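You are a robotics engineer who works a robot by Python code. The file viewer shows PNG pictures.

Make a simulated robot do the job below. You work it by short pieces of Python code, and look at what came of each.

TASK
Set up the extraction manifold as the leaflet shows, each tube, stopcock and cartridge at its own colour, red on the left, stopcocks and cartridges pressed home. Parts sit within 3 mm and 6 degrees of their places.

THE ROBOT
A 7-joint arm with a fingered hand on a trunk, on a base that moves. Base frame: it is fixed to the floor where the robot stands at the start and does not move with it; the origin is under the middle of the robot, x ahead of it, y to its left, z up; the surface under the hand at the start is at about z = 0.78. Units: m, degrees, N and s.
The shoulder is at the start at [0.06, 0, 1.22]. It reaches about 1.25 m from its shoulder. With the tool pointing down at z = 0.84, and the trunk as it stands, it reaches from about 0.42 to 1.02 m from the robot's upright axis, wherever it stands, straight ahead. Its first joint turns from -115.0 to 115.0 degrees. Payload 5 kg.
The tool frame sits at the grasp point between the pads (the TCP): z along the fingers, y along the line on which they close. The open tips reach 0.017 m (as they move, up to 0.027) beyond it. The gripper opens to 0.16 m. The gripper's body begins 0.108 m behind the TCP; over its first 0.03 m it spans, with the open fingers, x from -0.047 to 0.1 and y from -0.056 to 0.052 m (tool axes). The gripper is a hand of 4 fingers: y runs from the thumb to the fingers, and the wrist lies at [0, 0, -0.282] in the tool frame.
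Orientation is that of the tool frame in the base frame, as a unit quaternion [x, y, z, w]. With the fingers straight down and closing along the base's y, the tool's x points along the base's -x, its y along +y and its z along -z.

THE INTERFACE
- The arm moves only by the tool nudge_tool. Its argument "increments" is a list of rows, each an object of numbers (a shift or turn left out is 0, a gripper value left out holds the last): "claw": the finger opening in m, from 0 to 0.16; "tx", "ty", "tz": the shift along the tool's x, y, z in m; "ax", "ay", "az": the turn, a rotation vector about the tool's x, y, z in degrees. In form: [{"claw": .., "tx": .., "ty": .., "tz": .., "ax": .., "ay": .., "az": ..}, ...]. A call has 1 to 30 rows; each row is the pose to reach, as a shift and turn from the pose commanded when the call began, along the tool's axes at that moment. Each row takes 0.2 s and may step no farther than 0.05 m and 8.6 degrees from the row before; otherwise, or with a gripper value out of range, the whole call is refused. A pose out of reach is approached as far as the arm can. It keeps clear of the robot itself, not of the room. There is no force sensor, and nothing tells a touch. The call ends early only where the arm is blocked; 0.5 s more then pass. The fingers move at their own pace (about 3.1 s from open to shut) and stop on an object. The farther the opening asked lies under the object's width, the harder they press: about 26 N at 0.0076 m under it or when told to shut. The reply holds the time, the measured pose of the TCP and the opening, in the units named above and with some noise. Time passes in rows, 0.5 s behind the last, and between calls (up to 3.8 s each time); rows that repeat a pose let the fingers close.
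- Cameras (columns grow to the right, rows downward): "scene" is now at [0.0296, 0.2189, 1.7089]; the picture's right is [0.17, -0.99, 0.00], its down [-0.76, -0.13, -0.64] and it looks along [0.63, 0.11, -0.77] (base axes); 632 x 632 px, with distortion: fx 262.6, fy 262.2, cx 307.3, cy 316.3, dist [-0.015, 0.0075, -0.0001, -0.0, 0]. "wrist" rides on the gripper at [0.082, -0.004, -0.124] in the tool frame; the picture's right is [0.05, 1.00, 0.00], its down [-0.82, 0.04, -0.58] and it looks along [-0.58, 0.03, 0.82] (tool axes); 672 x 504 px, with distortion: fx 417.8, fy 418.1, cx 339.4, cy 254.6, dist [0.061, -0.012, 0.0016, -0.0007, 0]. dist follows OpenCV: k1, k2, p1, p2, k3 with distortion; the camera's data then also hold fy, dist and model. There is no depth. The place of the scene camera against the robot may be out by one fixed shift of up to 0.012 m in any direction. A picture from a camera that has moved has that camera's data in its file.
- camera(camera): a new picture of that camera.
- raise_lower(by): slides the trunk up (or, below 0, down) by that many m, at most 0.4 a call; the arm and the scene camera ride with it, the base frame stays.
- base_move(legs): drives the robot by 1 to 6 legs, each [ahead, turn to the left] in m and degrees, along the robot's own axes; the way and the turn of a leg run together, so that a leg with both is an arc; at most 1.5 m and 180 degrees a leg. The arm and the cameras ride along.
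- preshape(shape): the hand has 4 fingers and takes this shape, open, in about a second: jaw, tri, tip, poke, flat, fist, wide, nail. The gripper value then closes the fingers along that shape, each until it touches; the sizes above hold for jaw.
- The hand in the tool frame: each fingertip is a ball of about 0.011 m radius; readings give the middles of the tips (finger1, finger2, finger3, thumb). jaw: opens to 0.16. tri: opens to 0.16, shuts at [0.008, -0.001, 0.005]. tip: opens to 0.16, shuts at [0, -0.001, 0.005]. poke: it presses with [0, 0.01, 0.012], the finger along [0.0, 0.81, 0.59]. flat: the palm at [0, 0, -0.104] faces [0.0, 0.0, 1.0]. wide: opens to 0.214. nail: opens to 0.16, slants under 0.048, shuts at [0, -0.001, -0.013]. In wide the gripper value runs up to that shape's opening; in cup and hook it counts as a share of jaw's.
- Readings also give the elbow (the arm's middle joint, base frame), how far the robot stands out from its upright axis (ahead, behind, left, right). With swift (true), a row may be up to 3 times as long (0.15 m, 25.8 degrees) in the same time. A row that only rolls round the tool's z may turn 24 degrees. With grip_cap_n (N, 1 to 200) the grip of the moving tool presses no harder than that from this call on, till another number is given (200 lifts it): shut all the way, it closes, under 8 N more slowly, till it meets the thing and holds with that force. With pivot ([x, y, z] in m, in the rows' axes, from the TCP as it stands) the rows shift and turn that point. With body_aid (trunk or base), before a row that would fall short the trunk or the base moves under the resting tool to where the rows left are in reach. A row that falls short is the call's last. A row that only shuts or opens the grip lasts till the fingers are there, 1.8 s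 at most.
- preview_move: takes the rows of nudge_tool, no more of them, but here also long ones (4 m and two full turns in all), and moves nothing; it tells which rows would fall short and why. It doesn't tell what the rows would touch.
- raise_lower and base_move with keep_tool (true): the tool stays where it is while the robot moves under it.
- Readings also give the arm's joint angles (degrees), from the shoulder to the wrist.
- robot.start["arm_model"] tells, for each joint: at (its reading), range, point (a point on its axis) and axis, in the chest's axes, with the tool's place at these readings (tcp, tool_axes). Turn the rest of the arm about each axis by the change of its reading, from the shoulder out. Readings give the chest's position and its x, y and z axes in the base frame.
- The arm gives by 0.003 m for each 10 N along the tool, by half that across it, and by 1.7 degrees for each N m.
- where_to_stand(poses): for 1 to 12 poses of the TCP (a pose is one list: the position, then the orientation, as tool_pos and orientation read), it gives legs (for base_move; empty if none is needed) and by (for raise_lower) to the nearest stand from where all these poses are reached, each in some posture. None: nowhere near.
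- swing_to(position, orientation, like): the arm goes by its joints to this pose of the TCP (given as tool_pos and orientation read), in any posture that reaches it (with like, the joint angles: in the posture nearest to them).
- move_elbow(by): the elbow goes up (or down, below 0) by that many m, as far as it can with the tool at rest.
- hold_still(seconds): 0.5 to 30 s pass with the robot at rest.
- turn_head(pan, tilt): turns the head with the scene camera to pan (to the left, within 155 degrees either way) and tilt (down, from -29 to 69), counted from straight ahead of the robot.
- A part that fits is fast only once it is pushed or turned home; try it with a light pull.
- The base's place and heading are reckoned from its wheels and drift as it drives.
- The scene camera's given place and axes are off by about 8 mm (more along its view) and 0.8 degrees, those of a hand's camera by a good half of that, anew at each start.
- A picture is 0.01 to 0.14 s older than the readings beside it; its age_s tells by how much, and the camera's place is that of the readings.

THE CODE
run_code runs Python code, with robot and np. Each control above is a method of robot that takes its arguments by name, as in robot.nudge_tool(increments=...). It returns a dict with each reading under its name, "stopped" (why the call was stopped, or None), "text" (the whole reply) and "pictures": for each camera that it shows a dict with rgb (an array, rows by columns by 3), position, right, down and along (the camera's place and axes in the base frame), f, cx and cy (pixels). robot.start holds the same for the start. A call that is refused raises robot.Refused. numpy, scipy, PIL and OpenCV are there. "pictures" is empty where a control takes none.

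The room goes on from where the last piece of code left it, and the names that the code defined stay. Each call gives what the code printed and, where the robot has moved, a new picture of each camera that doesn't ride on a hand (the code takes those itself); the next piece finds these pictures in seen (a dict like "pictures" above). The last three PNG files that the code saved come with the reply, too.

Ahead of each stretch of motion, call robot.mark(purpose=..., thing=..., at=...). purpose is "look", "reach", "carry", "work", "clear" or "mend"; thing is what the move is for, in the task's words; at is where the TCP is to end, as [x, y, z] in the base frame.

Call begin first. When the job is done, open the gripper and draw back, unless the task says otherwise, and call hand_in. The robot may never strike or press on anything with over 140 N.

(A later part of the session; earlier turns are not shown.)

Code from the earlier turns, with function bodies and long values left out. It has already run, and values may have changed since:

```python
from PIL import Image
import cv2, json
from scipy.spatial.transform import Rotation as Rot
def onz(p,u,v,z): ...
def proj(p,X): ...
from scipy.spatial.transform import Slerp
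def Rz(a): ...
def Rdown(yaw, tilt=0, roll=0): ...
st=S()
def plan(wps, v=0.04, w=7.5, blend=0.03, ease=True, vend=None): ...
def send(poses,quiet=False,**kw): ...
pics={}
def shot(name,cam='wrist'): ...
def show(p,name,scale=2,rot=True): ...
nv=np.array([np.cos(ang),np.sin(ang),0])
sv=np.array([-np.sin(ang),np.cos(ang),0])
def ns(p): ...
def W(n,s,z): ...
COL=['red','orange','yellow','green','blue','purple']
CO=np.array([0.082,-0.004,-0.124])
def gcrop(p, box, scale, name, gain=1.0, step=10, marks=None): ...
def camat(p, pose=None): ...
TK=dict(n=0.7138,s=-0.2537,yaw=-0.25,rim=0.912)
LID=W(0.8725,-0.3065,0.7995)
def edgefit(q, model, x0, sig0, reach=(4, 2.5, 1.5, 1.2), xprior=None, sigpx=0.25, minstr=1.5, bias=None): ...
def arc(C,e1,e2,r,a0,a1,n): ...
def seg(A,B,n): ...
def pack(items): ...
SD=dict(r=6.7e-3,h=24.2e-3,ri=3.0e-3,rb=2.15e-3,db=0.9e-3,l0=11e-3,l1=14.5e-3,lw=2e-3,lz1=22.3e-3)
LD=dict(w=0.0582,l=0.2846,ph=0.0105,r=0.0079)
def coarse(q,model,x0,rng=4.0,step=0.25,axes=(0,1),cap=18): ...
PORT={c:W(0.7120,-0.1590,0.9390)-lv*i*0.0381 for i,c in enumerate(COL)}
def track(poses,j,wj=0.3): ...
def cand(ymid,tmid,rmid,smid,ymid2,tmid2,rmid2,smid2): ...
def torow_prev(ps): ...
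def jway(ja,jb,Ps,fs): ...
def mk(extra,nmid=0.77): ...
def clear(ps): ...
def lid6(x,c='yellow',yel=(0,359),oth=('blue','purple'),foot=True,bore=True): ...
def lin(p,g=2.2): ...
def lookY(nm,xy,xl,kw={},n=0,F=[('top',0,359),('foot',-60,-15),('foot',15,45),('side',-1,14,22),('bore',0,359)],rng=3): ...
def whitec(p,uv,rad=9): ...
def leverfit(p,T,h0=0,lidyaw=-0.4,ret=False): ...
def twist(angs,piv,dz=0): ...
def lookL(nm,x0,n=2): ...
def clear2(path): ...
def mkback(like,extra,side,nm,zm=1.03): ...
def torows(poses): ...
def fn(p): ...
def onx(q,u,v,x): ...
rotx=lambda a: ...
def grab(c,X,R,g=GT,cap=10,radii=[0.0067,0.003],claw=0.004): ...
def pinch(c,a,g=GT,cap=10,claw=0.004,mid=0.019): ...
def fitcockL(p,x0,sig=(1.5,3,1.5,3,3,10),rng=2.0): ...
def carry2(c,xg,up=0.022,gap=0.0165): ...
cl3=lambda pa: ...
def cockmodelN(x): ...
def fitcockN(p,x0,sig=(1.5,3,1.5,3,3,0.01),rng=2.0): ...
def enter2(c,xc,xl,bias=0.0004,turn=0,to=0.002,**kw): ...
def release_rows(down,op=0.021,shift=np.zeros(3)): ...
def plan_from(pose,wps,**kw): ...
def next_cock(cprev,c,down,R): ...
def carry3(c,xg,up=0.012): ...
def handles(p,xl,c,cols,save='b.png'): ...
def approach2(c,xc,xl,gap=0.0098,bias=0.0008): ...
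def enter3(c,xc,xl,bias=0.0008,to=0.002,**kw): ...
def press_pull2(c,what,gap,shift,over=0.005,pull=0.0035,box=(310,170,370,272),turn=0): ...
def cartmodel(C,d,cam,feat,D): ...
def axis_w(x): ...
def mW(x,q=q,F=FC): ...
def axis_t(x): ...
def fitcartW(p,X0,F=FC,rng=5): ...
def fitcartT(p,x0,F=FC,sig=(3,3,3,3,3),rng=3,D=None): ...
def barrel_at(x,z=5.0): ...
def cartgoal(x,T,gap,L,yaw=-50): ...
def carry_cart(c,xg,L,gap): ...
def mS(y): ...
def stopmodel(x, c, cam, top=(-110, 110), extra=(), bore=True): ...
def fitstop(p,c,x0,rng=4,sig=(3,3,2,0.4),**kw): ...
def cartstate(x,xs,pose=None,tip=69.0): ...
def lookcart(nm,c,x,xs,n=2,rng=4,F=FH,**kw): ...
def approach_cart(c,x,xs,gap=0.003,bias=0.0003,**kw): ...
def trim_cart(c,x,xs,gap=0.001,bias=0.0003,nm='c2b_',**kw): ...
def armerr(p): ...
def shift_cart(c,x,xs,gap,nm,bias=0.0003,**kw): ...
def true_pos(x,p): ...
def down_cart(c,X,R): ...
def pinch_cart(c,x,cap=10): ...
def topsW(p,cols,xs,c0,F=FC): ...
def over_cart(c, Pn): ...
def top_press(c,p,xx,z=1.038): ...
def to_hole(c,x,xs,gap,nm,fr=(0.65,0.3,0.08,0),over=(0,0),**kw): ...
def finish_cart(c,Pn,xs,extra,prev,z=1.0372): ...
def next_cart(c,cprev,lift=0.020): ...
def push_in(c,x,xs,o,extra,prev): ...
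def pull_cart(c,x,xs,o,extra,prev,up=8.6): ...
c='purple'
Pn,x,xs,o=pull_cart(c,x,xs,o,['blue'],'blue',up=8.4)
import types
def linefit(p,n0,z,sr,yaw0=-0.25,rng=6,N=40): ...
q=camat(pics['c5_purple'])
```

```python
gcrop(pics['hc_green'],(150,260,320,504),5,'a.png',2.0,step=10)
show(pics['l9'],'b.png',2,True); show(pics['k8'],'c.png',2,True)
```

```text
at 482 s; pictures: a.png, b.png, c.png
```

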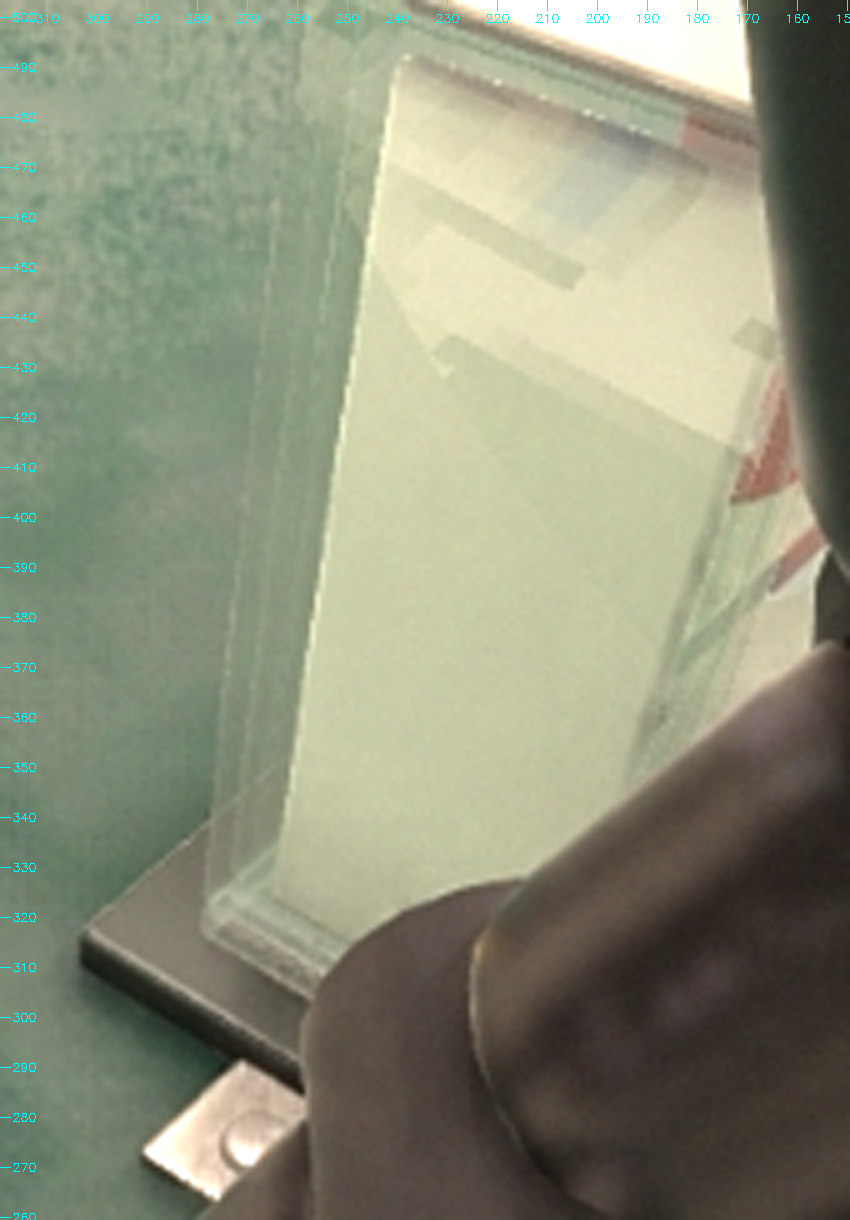

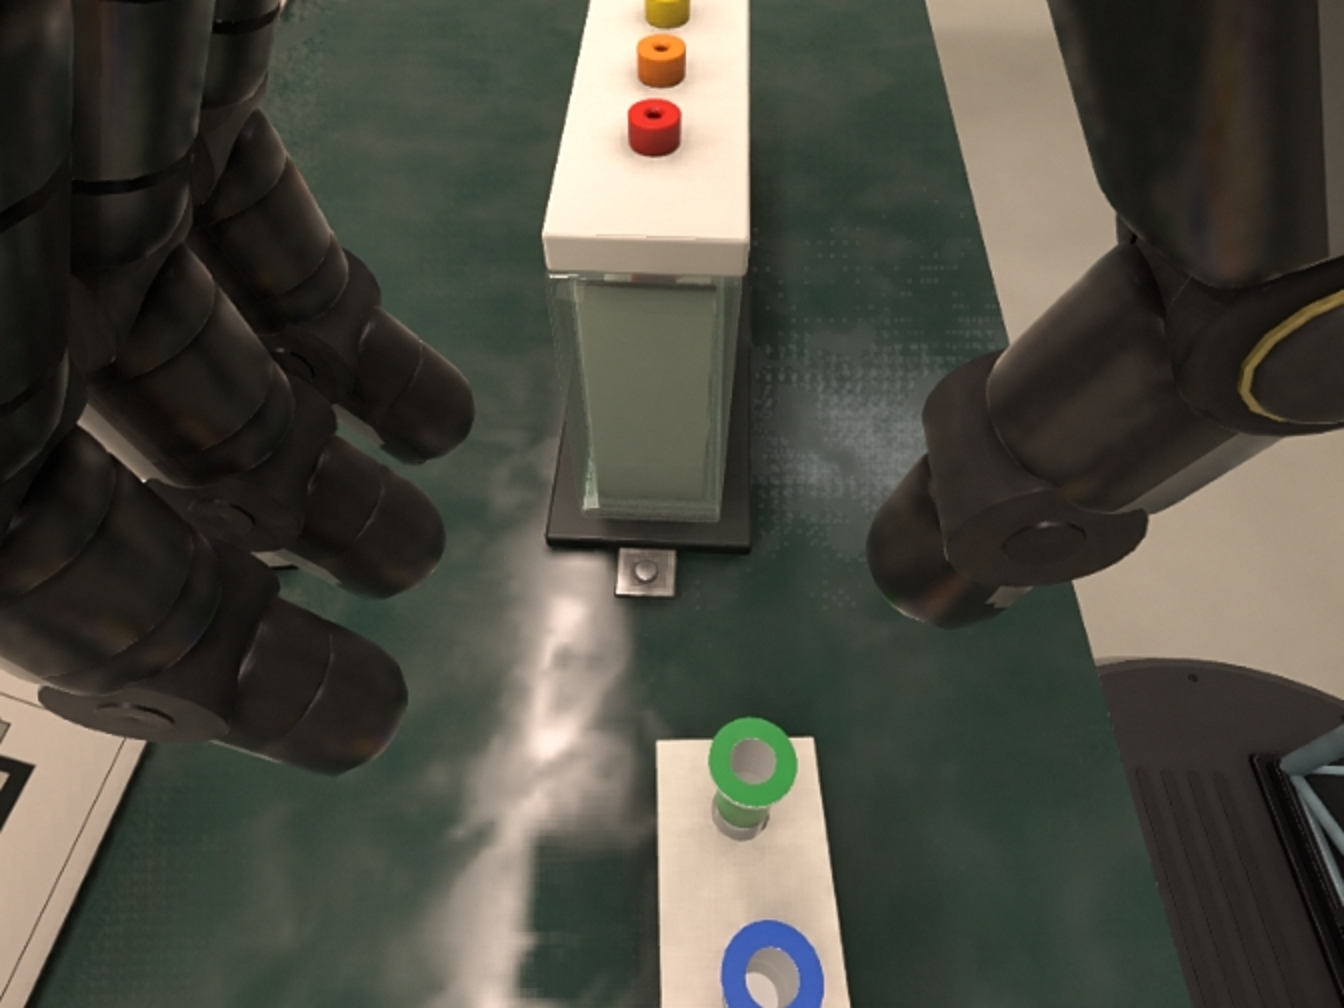

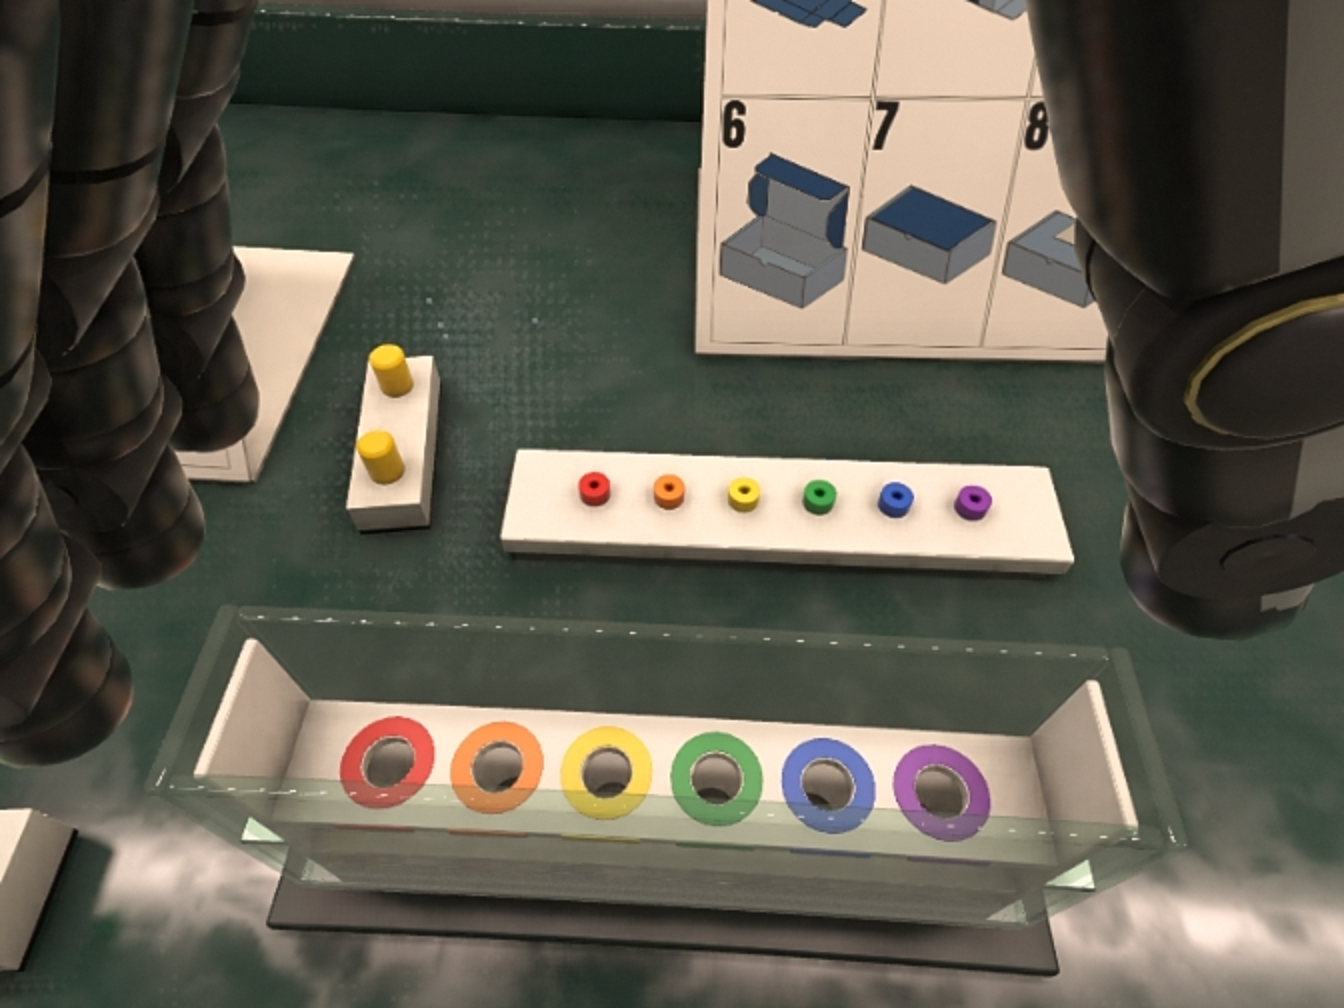

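```python
xs2=finish_cart(c,Pn+W(0.0004,0,0),xs,['blue'],'blue',z=1.0375)
```

```text
t 486.3 pos [0.782, -0.1093, 1.0522] err mm [-1.4 -1.  -2.3] deg [-0.02  0.1  -0.13] w 0.0001 j [-0.6, 27.2, -44.7, 121.2, 34.1, 42.9, -107.5]
[[0.0301, 0.119, -0.0104], [-0.0004, 0.0065, 0.0058], [-0.03, 0.1212, -0.0109], [0.0004, -0.0114, 0.0044]]
[711.03, -346.91, 1031.38, 1.03, 1.1] {'fl-60': 0.01, 'fb': 0.02, 'lab': 0.01}
in tool [ 1.   0.6 22.8] arm [-1.5 -2.1 -2.8]
shift [ 0.6  1.  -0. ]
t 487.4 pos [0.785, -0.1083, 1.0426] err mm [ 1.4 -1.1  5.1] deg [ 0.09  0.07 -0.12] w 0.0001 j [-0.3, 28.7, -44.5, 121.2, 36.2, 42.4, -109.1]
[[0.0299, 0.108, -0.0018], [-0.0006, 0.007, 0.0047], [-0.0298, 0.0966, 0.0046], [0.0004, -0.0114, 0.0044]]
arm [ 0.3 -2.6  5.7]
[708.86, -346.62, 957.51, -0.17] {'pfoot': -0.02, 'lnear': -0.01, 'blue': 0.06}
at 487 s; pictures: scene, a.png, b.png
```

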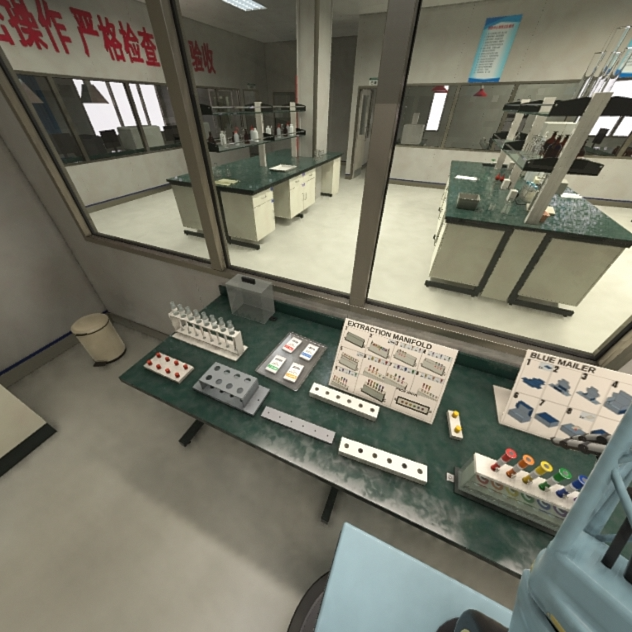

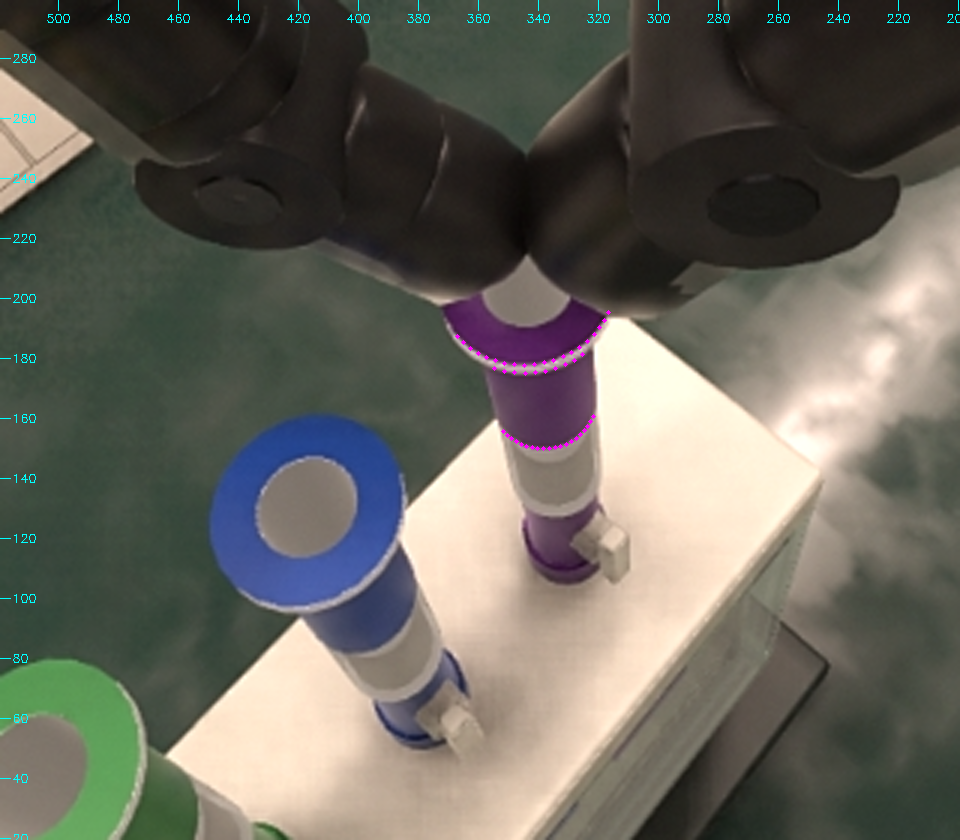

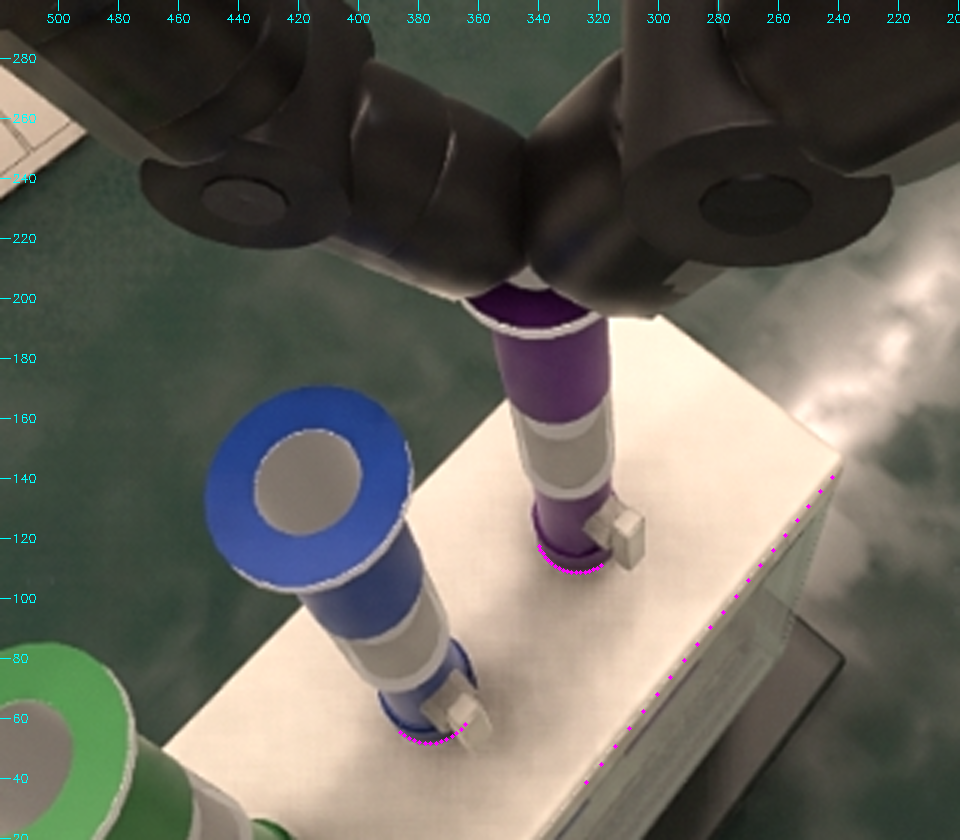

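```python
p0=st.p.copy()
for tilt,nn,zz in ((15,0.575,1.06),(10,0.58,1.07),(20,0.57,1.05)):
    Rf=Rdown(18.3-5)*Rot.from_rotvec([0,tilt,0],degrees=True)
    if (Rf.apply([0,0,1.])@nv)<0: Rf=Rdown(18.3-5)*Rot.from_rotvec([0,-tilt,0],degrees=True)
    end=W(nn,-0.25,zz)
    wps=[(p0*[1,1,0]+[0,0,1.060],st.R,0.004,0.014),(W(0.69,-0.335,1.085),st.R,0.04),(W(0.62,-0.28,1.085),Slerp([0,1],Rot.concatenate([st.R,Rf]))(0.6),0.11),(end,Rf,0.16)]
    ps=plan(wps,v=0.04,blend=0.025)
    r=robot.preview_move(increments=torows(ps)); print(tilt,len(ps),r['text'][:400])
    print(' cam',ns(end+Rf.apply(CO)).round(3),'z',ns(Rf.apply([0,0,1.])).round(2))
```

```text
15 10 would fall short: row 9, 10 (row 9: joint 4 at its end (1 is at the shoulder); short by 0.01 m and 3.0 degrees; the last pose is in reach with the trunk moved by -0.1 m; with body_aid the robot looks for a place from which the rows are in reach)
fingertips at the last pose, as now bent (base frame): [[0.57, 0.042, 1.054], [0.623, -0.049, 1.055], [0.631, 0.044, 1.063], [0.627, -0.067, 1.056]]
 cam [ 0.464 -0.244  1.159] z [ 0.26 -0.02 -0.97]
10 10 every row is in reach
fingertips at the last pose, as now bent (base frame): [[0.574, 0.043, 1.066], [0.627, -0.048, 1.064], [0.636, 0.045, 1.071], [0.631, -0.066, 1.065]]
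 cam [ 0.478 -0.245  1.178] z [ 0.17 -0.02 -0.98]
20 10 would fall short: row 9, 10 (row 9: joint 4 at its end (1 is at the shoulder); short by 0.028 m and 8.0 degrees; the last pose is in reach with the trunk moved by -0.15 m; with body_aid the robot looks for a place from which the rows are in reach)
fingertips at the last pose, as now bent (base frame): [[0.566, 0.04, 1.041], [0.619, -0.051, 1.045], [0.625, 0.042, 1.056], [0.623, -0.069, 1.046]]
 cam [ 0.451 -0.244  1.138] z [ 0.34 -0.03 -0.94]
at 487 s; pictures: scene
```

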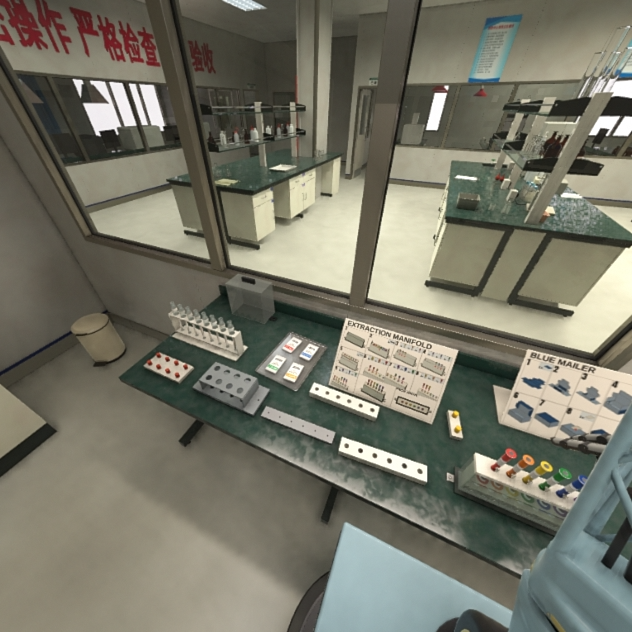

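```python
tilt=10; Rf=Rdown(18.3-5)*Rot.from_rotvec([0,tilt,0],degrees=True)
if (Rf.apply([0,0,1.])@nv)<0: Rf=Rdown(18.3-5)*Rot.from_rotvec([0,-tilt,0],degrees=True)
end=W(0.582,-0.25,1.068)
wps=[(p0*[1,1,0]+[0,0,1.060],st.R,0.004,0.014),(W(0.69,-0.335,1.085),st.R,0.05,0.024),(W(0.62,-0.28,1.085),Slerp([0,1],Rot.concatenate([st.R,Rf]))(0.6),0.14),(end,Rf,0.16)]
ps=plan(wps,v=0.026,w=5,blend=0.025); t=torow_prev(ps); print(len(ps),t); assert t.startswith('every')
robot.mark(purpose='clear',thing='extraction manifold',at=list(end))
r=send(ps); print(r['fingertips'])
shot('fin'); p=shot('fin'); show(p,'a.png',2,True)
```

```text
14 every row is in reach
t 490.7 pos [0.6315, -0.0539, 1.0654] err mm [ 0.4  0.7 -2.6] deg [-0.14 -0.07  0.29] w 0.0596 j [-4.0, 3.2, -42.2, 146.8, 19.4, 23.5, -141.2]
[[0.0297, 0.1238, -0.0153], [0.0, 0.0408, 0.0057], [-0.03, 0.1234, -0.0154], [-0.0001, -0.0421, 0.0033]]
at 492 s; pictures: scene, a.png
```

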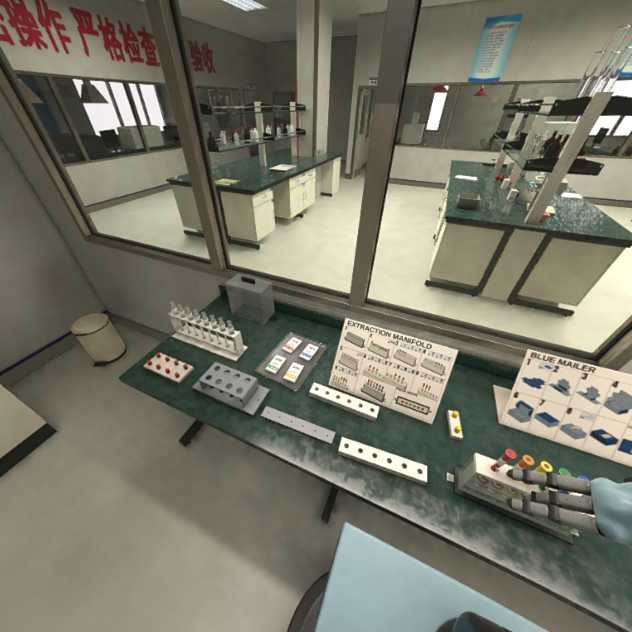

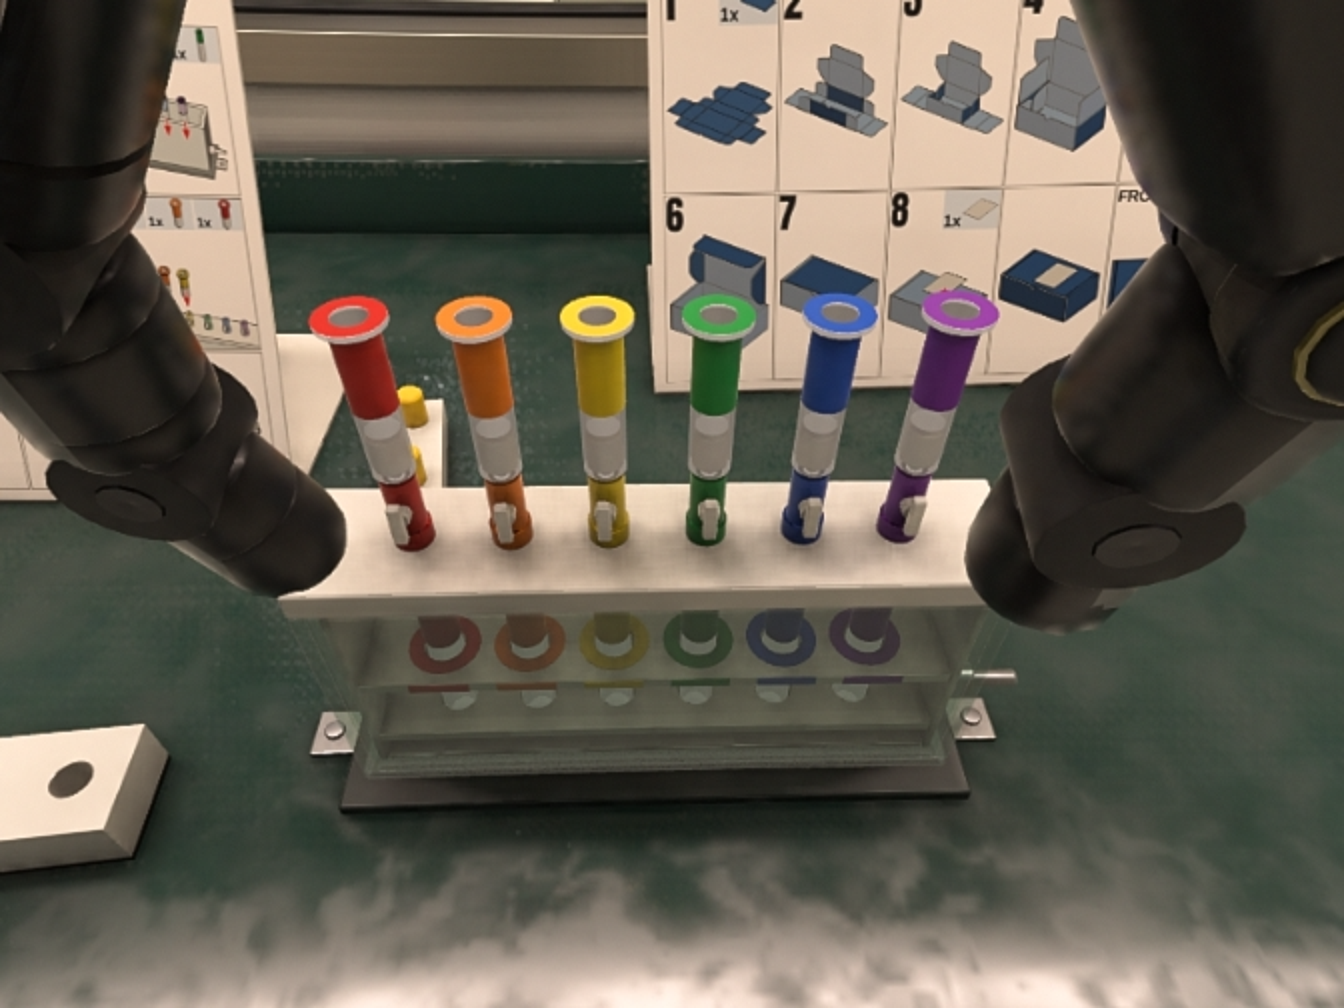

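```python
ims=[shot('fin')['rgb'].astype(np.float32) for _ in range(6)]
p=dict(pics['fin']); m0=np.mean([i.mean() for i in ims[-3:]]); p['rgb']=np.clip(np.mean([i*m0/i.mean() for i in ims[-4:]],0),0,255).astype(np.uint8); pics['finA']=p
print(p['width'],p['fingertips'])
res={}
for i,cc in enumerate(COL):
    X0=W(0.7115-0.0002*i,-0.157-0.0381*i,1.032)
    xx,inf,uv,sd=fitcartW(p,X0,F=[('fl',0,359),('in',-70,70),('fb',-30,30),('lab',-60,60),('side',1,15,33),('side',-1,15,33)],rng=6); res[cc]=xx
    print(cc,xx.round(2).tolist(),inf,sd.round(2))
gcrop(p,(170,190,530,370),4,'a.png',1.2,step=20)
gcrop(p,(160,90,530,250),4,'b.png',1.7,step=20)
```

```text
0.0596 [[0.0297, 0.1238, -0.0153], [0.0, 0.0408, 0.0057], [-0.03, 0.1234, -0.0154], [-0.0001, -0.0421, 0.0033]]
red [706.13, -160.26, 1033.04, -0.14, 0.84] {'fl0': 0.02, 'in-70': 0.09, 'fb': -0.1, 'lab': 0.0, 'side1_15': 0.13, 'side-1_15': -0.29} [0.31 0.13 0.21 0.12 0.13]
orange [705.1, -197.78, 1033.41, 0.09, 0.24] {'fl0': -0.05, 'in-70': 0.27, 'fb': 0.32, 'lab': 0.03, 'side1_15': 0.22, 'side-1_15': -0.24} [0.32 0.08 0.21 0.14 0.15]
yellow [704.7, -235.16, 1033.55, -0.04, 0.49] {'fl0': -0.04, 'in-70': 0.15, 'fb': 0.24, 'lab': 0.0, 'side1_15': 0.33, 'side-1_15': -0.22} [0.33 0.04 0.22 0.13 0.14]
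green [705.67, -272.61, 1032.84, 0.17, 0.96] {'fl0': 0.04, 'in-70': -0.08, 'fb': -0.06, 'lab': 0.01, 'side1_15': 0.04, 'side-1_15': -0.15} [0.31 0.05 0.21 0.12 0.13]
blue [705.96, -310.22, 1032.43, 0.32, 1.03] {'fl0': 0.03, 'in-70': -0.04, 'fb': 0.01, 'lab': 0.01, 'side1_15': 0.09, 'side-1_15': -0.05} [0.31 0.1  0.21 0.11 0.12]
purple [703.61, -346.26, 1034.34, -0.3, 0.84] {'fl0': 0.02, 'in-70': 0.14, 'fb': -0.11, 'lab': -0.05, 'side1_15': -0.05, 'side-1_15': -0.04} [0.44 0.2  0.3  0.14 0.16]
at 492 s; pictures: a.png, b.png
```

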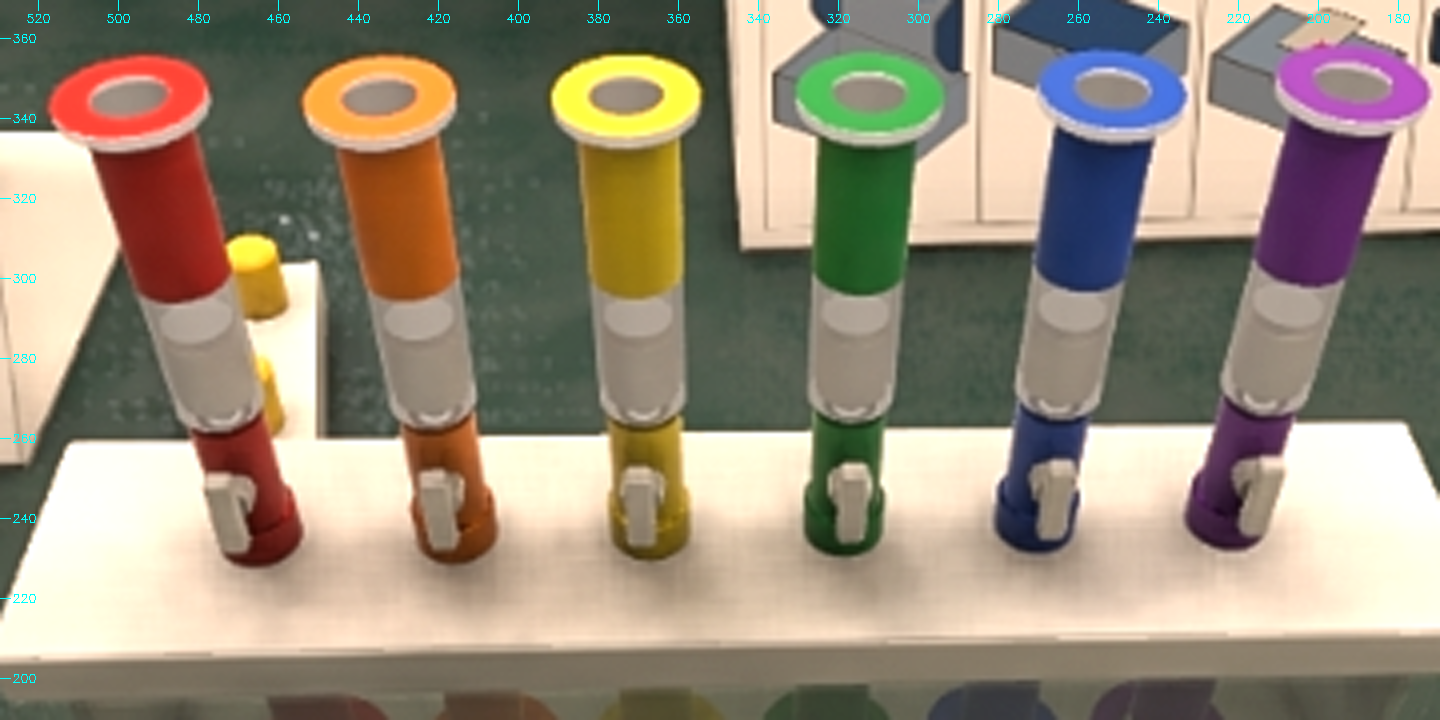

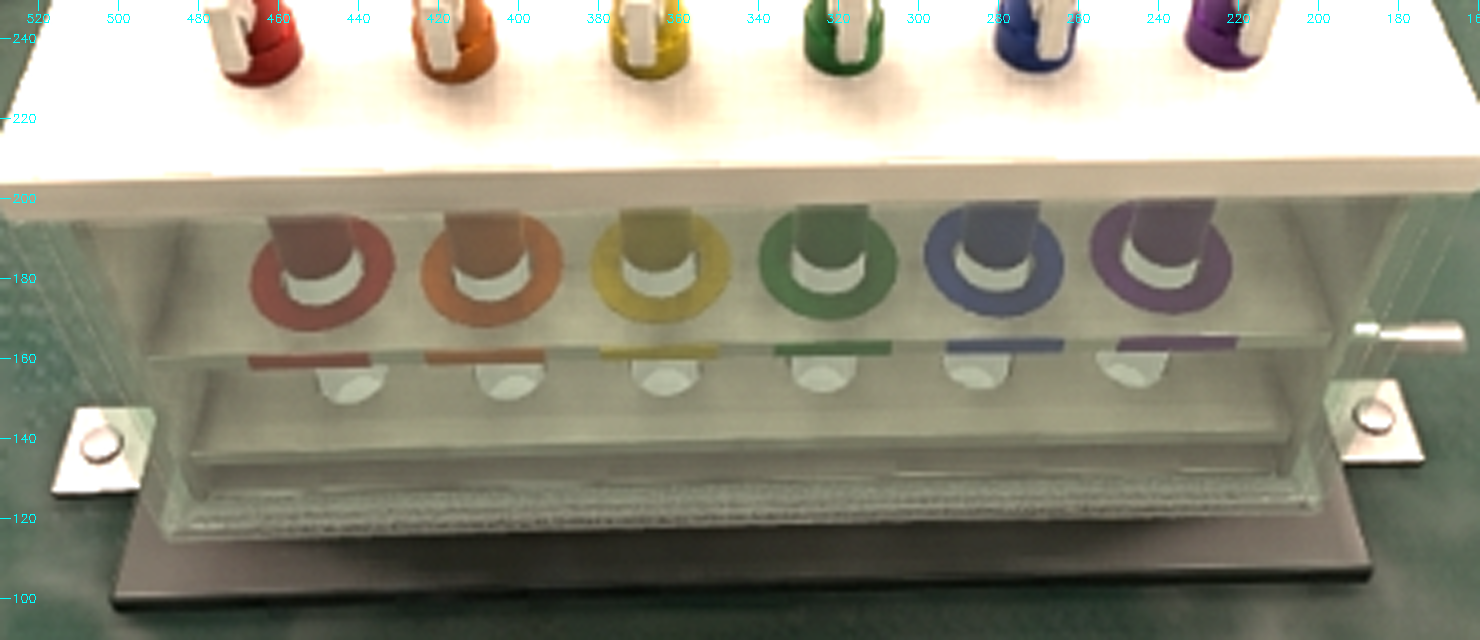

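```python
print(SD)
q=camat(lin(pics['finA'],1.8))
def portsmodel(x):
    C=W(*(x[:3]*1e-3)); en=Rz(x[3]).apply(nv); es=Rz(x[3]).apply(sv); it=[]
    for i,k in enumerate(COL):
        Pk=C+es*(2.5-i)*0.0381; cr=(q['position']-Pk)*[1,1,0]; f1=cr/np.linalg.norm(cr)
        it+=[(k,arc(Pk,f1,np.cross([0,0,1.],f1),LD['r'],-70,70,20))]
    it+=[('far',seg(C+en*LD['wf']+es*0.132,C+en*LD['wf']+es*0.11,6)),('far2',seg(C+en*LD['wf']-es*0.132,C+en*LD['wf']-es*0.11,6))]
    return pack(it)
x0=np.array([709,-254.,930,-0.3]); y=coarse(q,portsmodel,x0,6,0.25)
xl6,inf,uv,sd=edgefit(q,portsmodel,y,[3,3,3,1],reach=(2.5,1.5,1.2),minstr=0.4); print(xl6.round(2),inf,sd.round(2))
gcrop(pics['finA'],(190,200,500,280),4,'a.png',1.0,step=20,marks=uv);
```

```text
{'r': 0.00673, 'h': 0.0238, 'ri': 0.00308, 'rb': 0.00215, 'db': 0.0009, 'l0': 0.0106, 'l1': 0.0148, 'lw': 0.0024, 'lz1': 0.022}
[ 7.0919e+02 -2.5382e+02  9.3066e+02 -3.5000e-01] {'red': -0.02, 'orange': 0.01, 'yellow': 0.01, 'green': -0.02, 'blue': -0.04, 'purple': -0.0, 'far': 0.26, 'far2': -0.3} [0.12 0.03 0.13 0.03]
at 492 s; pictures: a.png
```

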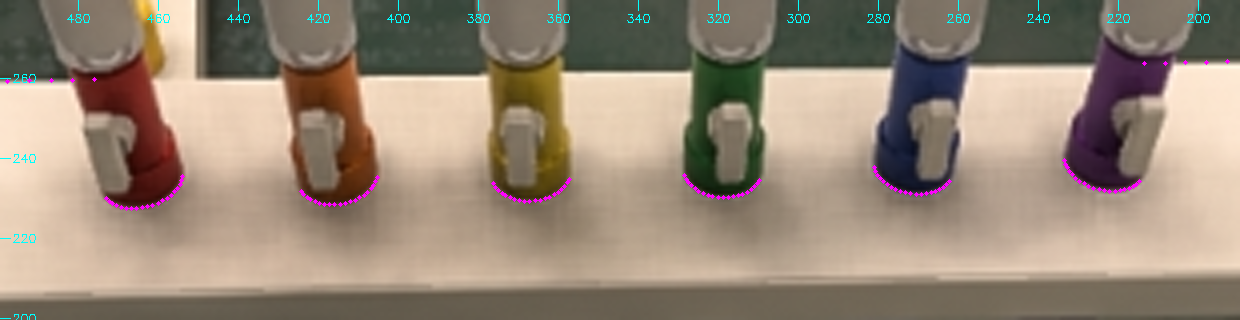

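```python
C=W(*(xl6[:3]*1e-3)); es=Rz(xl6[3]).apply(sv); M=[]
for i,k in enumerate(COL):
    T=C+es*(2.5-i)*0.0381+[0,0,0.0338]
    def m(x):
        e1=Rz(x[0]+xl6[3]).apply(-nv); e2=np.cross([0,0,1.],e1); it=[]
        for sg in (1,-1):
            cand_=[T+e1*a+e2*sg*x[1]*1e-3 for a in (SD['l0']+0.0004,SD['l1']-0.0004)]
            us=[proj(q,cc-[0,0,0.018])[0][0] for cc in cand_]; u0=proj(q,T+e1*0.0127-[0,0,0.018])[0][0]
            A=cand_[int(np.argmax(np.abs(np.array(us)-u0)))]
            it.append((str(sg),seg(A-[0,0,0.014],A-[0,0,0.020],12)))
        return pack(it)
    xh,inf,uv,sd=edgefit(q,m,[0,2.3],[10,0.4],reach=(2,1.5,1.2),minstr=0.5); M+=list(uv)
    print(k,'handle heading %.1f deg, half width %.2f'%tuple(xh),inf,sd.round(2))
gcrop(pics['finA'],(290,220,440,270),9,'a.png',1.2,step=20,marks=np.array(M));
s=shot('fin_s','scene'); show(s,'b.png',2,False)
```

```text
red handle heading -0.8 deg, half width 2.30 {'1': 0.0, '-1': -0.01} [0.18 0.04]
orange handle heading 0.7 deg, half width 2.45 {'1': 0.0, '-1': -0.05} [0.19 0.04]
yellow handle heading -4.6 deg, half width 2.67 {'1': -0.01, '-1': -0.02} [0.26 0.05]
green handle heading 1.2 deg, half width 2.55 {'1': -0.01, '-1': 0.02} [0.22 0.05]
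blue handle heading 3.2 deg, half width 3.05 {'1': -0.01, '-1': 0.01} [0.22 0.05]
purple handle heading -0.3 deg, half width 2.21 {'1': -0.0, '-1': 0.0} [0.2  0.05]
at 492 s; pictures: a.png, b.png
```

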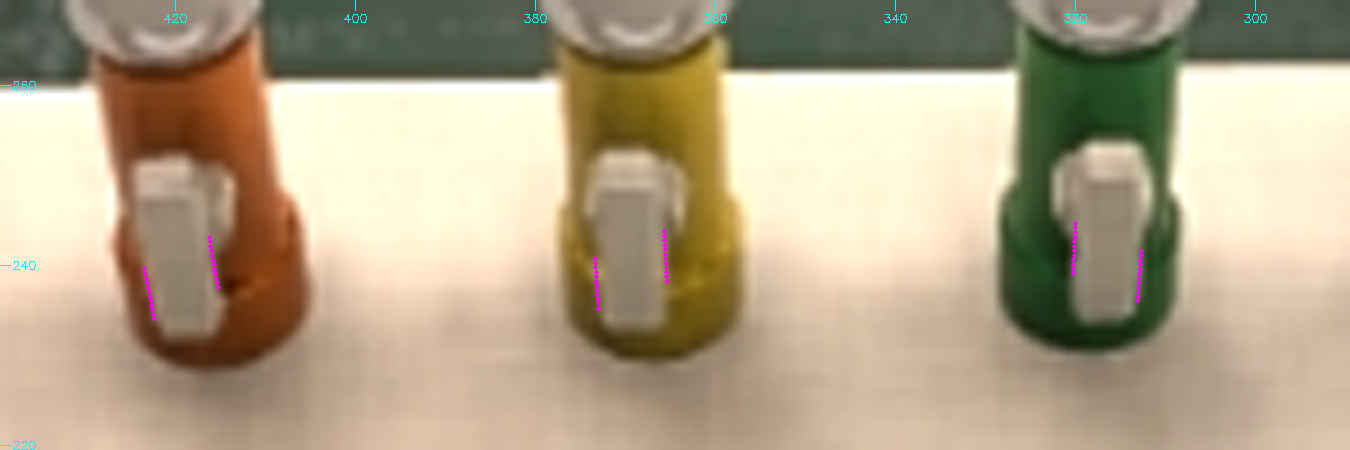

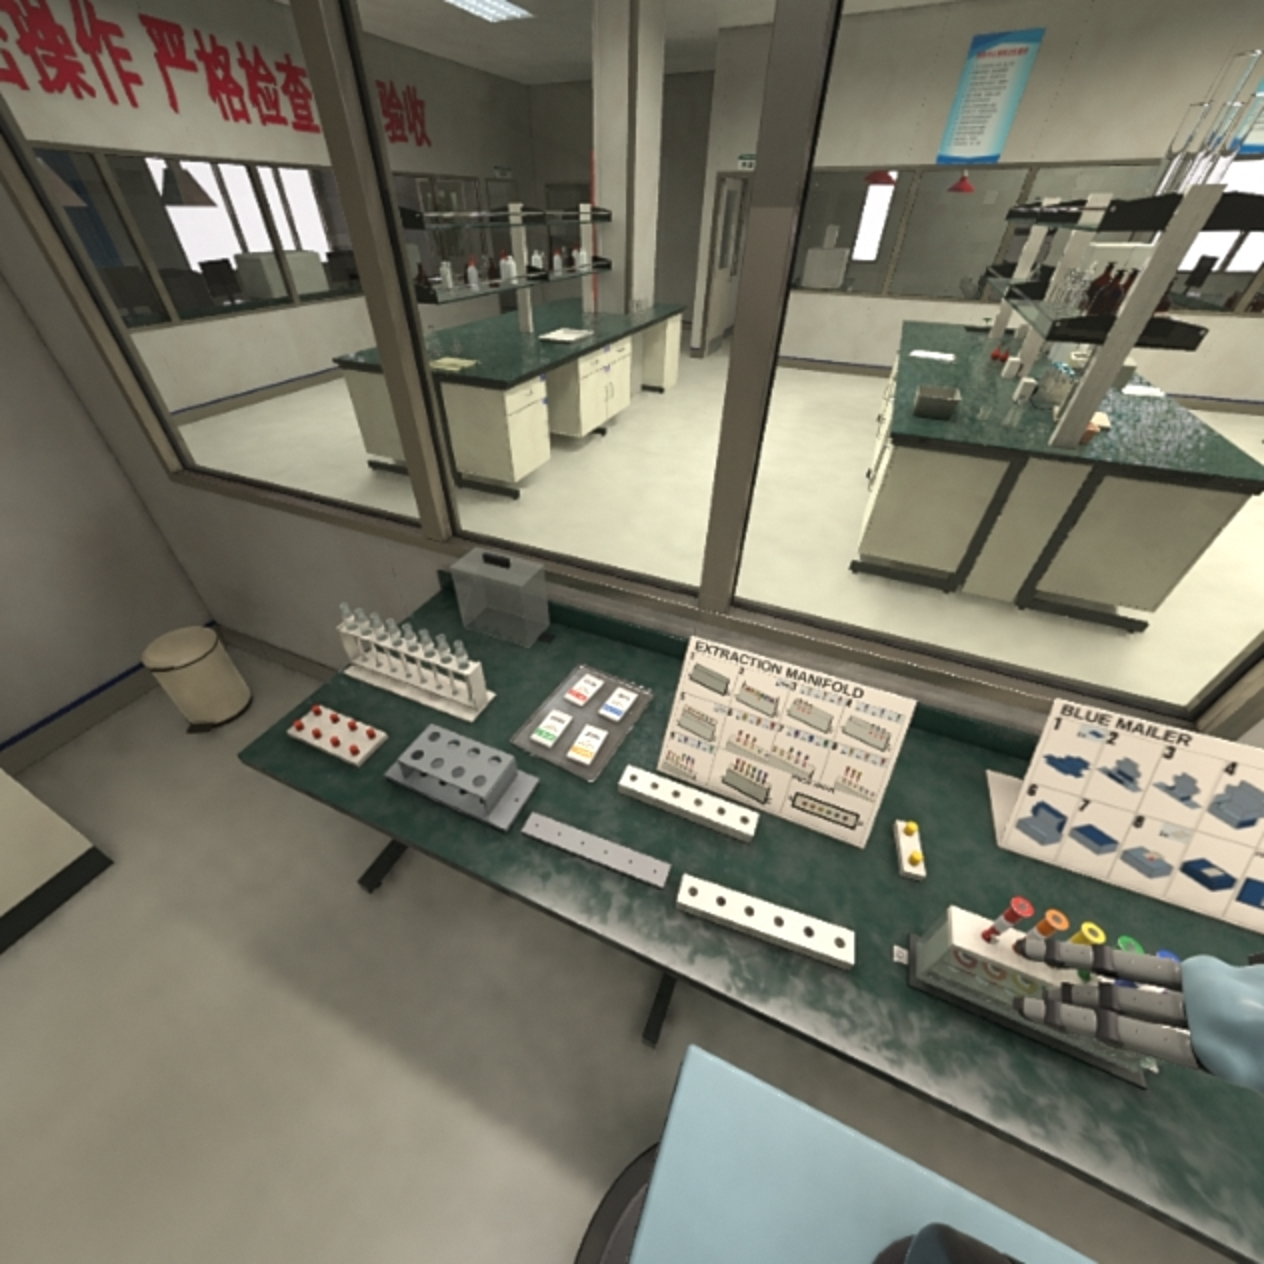

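```python
tiles=[]
for k,ex in (('orange','yellow'),('yellow','green'),('green','blue'),('blue','purple'),('purple','blue')):
    out=[]
    for pre in ('c1_','c2_','c5_','c6_'):
        nm=pre+k; p=pics[nm]; i=COL.index(k)
        z0={'c1_':963,'c2_':963,'c5_':960.3,'c6_':966.5}[pre]
        xx,inf,uv,sd=fitstop(p,k,np.r_[711.5,-156.5-38.1*i,z0,-0.45],rng=5,extra=[ex],top=None,bore=False)
        h,uvh=leverfit(lin(p,1.8),W(*(xx[:3]*1e-3)),-2 if k=='yellow' else 0,xx[3]); out.append(h.round(1).tolist())
        if pre=='c2_':
            u0,v0=uvh.mean(0).astype(int); tiles.append(gcrop(p,(u0-12,v0-18,u0+18,v0+16),9,None,1.0,marks=uvh))
    print(k,out)
Image.fromarray(np.hstack(tiles)).save('a.png')
```

```text
orange [[1.5, 4.6, 13.0, 1.6, 1.9], [1.2, 4.6, 12.7, 1.5, 2.0], [1.5, 4.6, 13.1, 1.7, 1.8], [2.9, 4.6, 12.9, 1.7, 2.2]]
yellow [[-4.1, 4.6, 12.9, 1.5, 2.0], [-3.9, 4.6, 13.0, 1.5, 2.0], [-4.2, 4.6, 12.9, 1.3, 1.9], [-3.6, 4.6, 12.8, 1.3, 1.9]]
green [[0.9, 4.6, 12.9, 1.3, 2.0], [1.2, 4.6, 12.9, 1.5, 2.0], [0.7, 4.6, 12.9, 1.3, 1.9], [0.8, 4.6, 13.0, 1.7, 1.9]]
blue [[-0.4, 4.6, 12.8, 1.5, 1.9], [-0.2, 4.6, 12.8, 1.4, 1.9], [-0.4, 4.6, 13.1, 1.6, 1.8], [-1.2, 4.6, 13.2, 1.7, 1.9]]
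purple [[1.2, 4.6, 13.0, 1.5, 2.3], [-0.8, 4.6, 12.8, 1.4, 1.9], [1.3, 4.6, 13.1, 1.7, 2.2], [0.8, 4.6, 13.0, 1.4, 2.2]]
at 492 s; pictures: a.png
```

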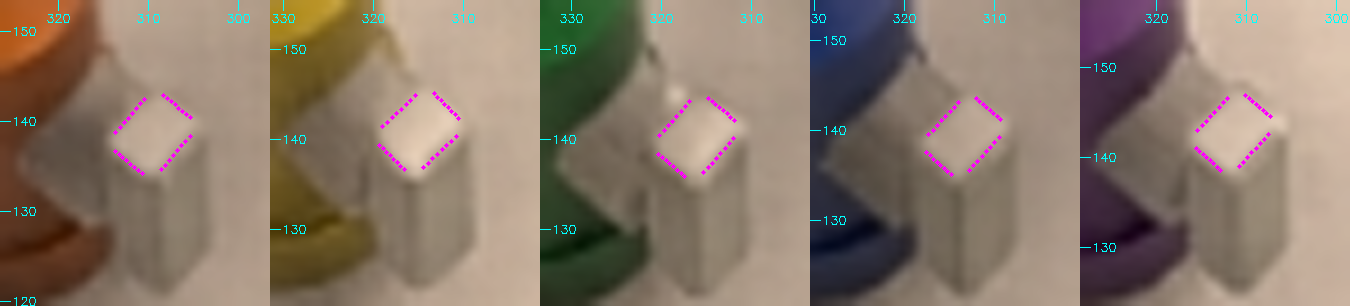

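```python
def plan_view(p,z=0.80):
    nn=np.arange(1.15,0.55,-0.001); ss=np.arange(1.05,-0.6,-0.0012); S_,N_=np.meshgrid(ss,nn)
    uv=proj(p,N_.ravel()[:,None]*nv+S_.ravel()[:,None]*sv+[0,0,z]).astype(np.float32)
    return cv2.remap(p['rgb'],uv[:,0].reshape(S_.shape),uv[:,1].reshape(S_.shape),cv2.INTER_CUBIC)
Image.fromarray(np.vstack([plan_view(robot.start['pictures']['scene']),plan_view(pics['fin_s'])])).save('a.png')
show(shot('fin2'),'b.png',2,True)
```

```text
at 492 s; pictures: a.png, b.png
```

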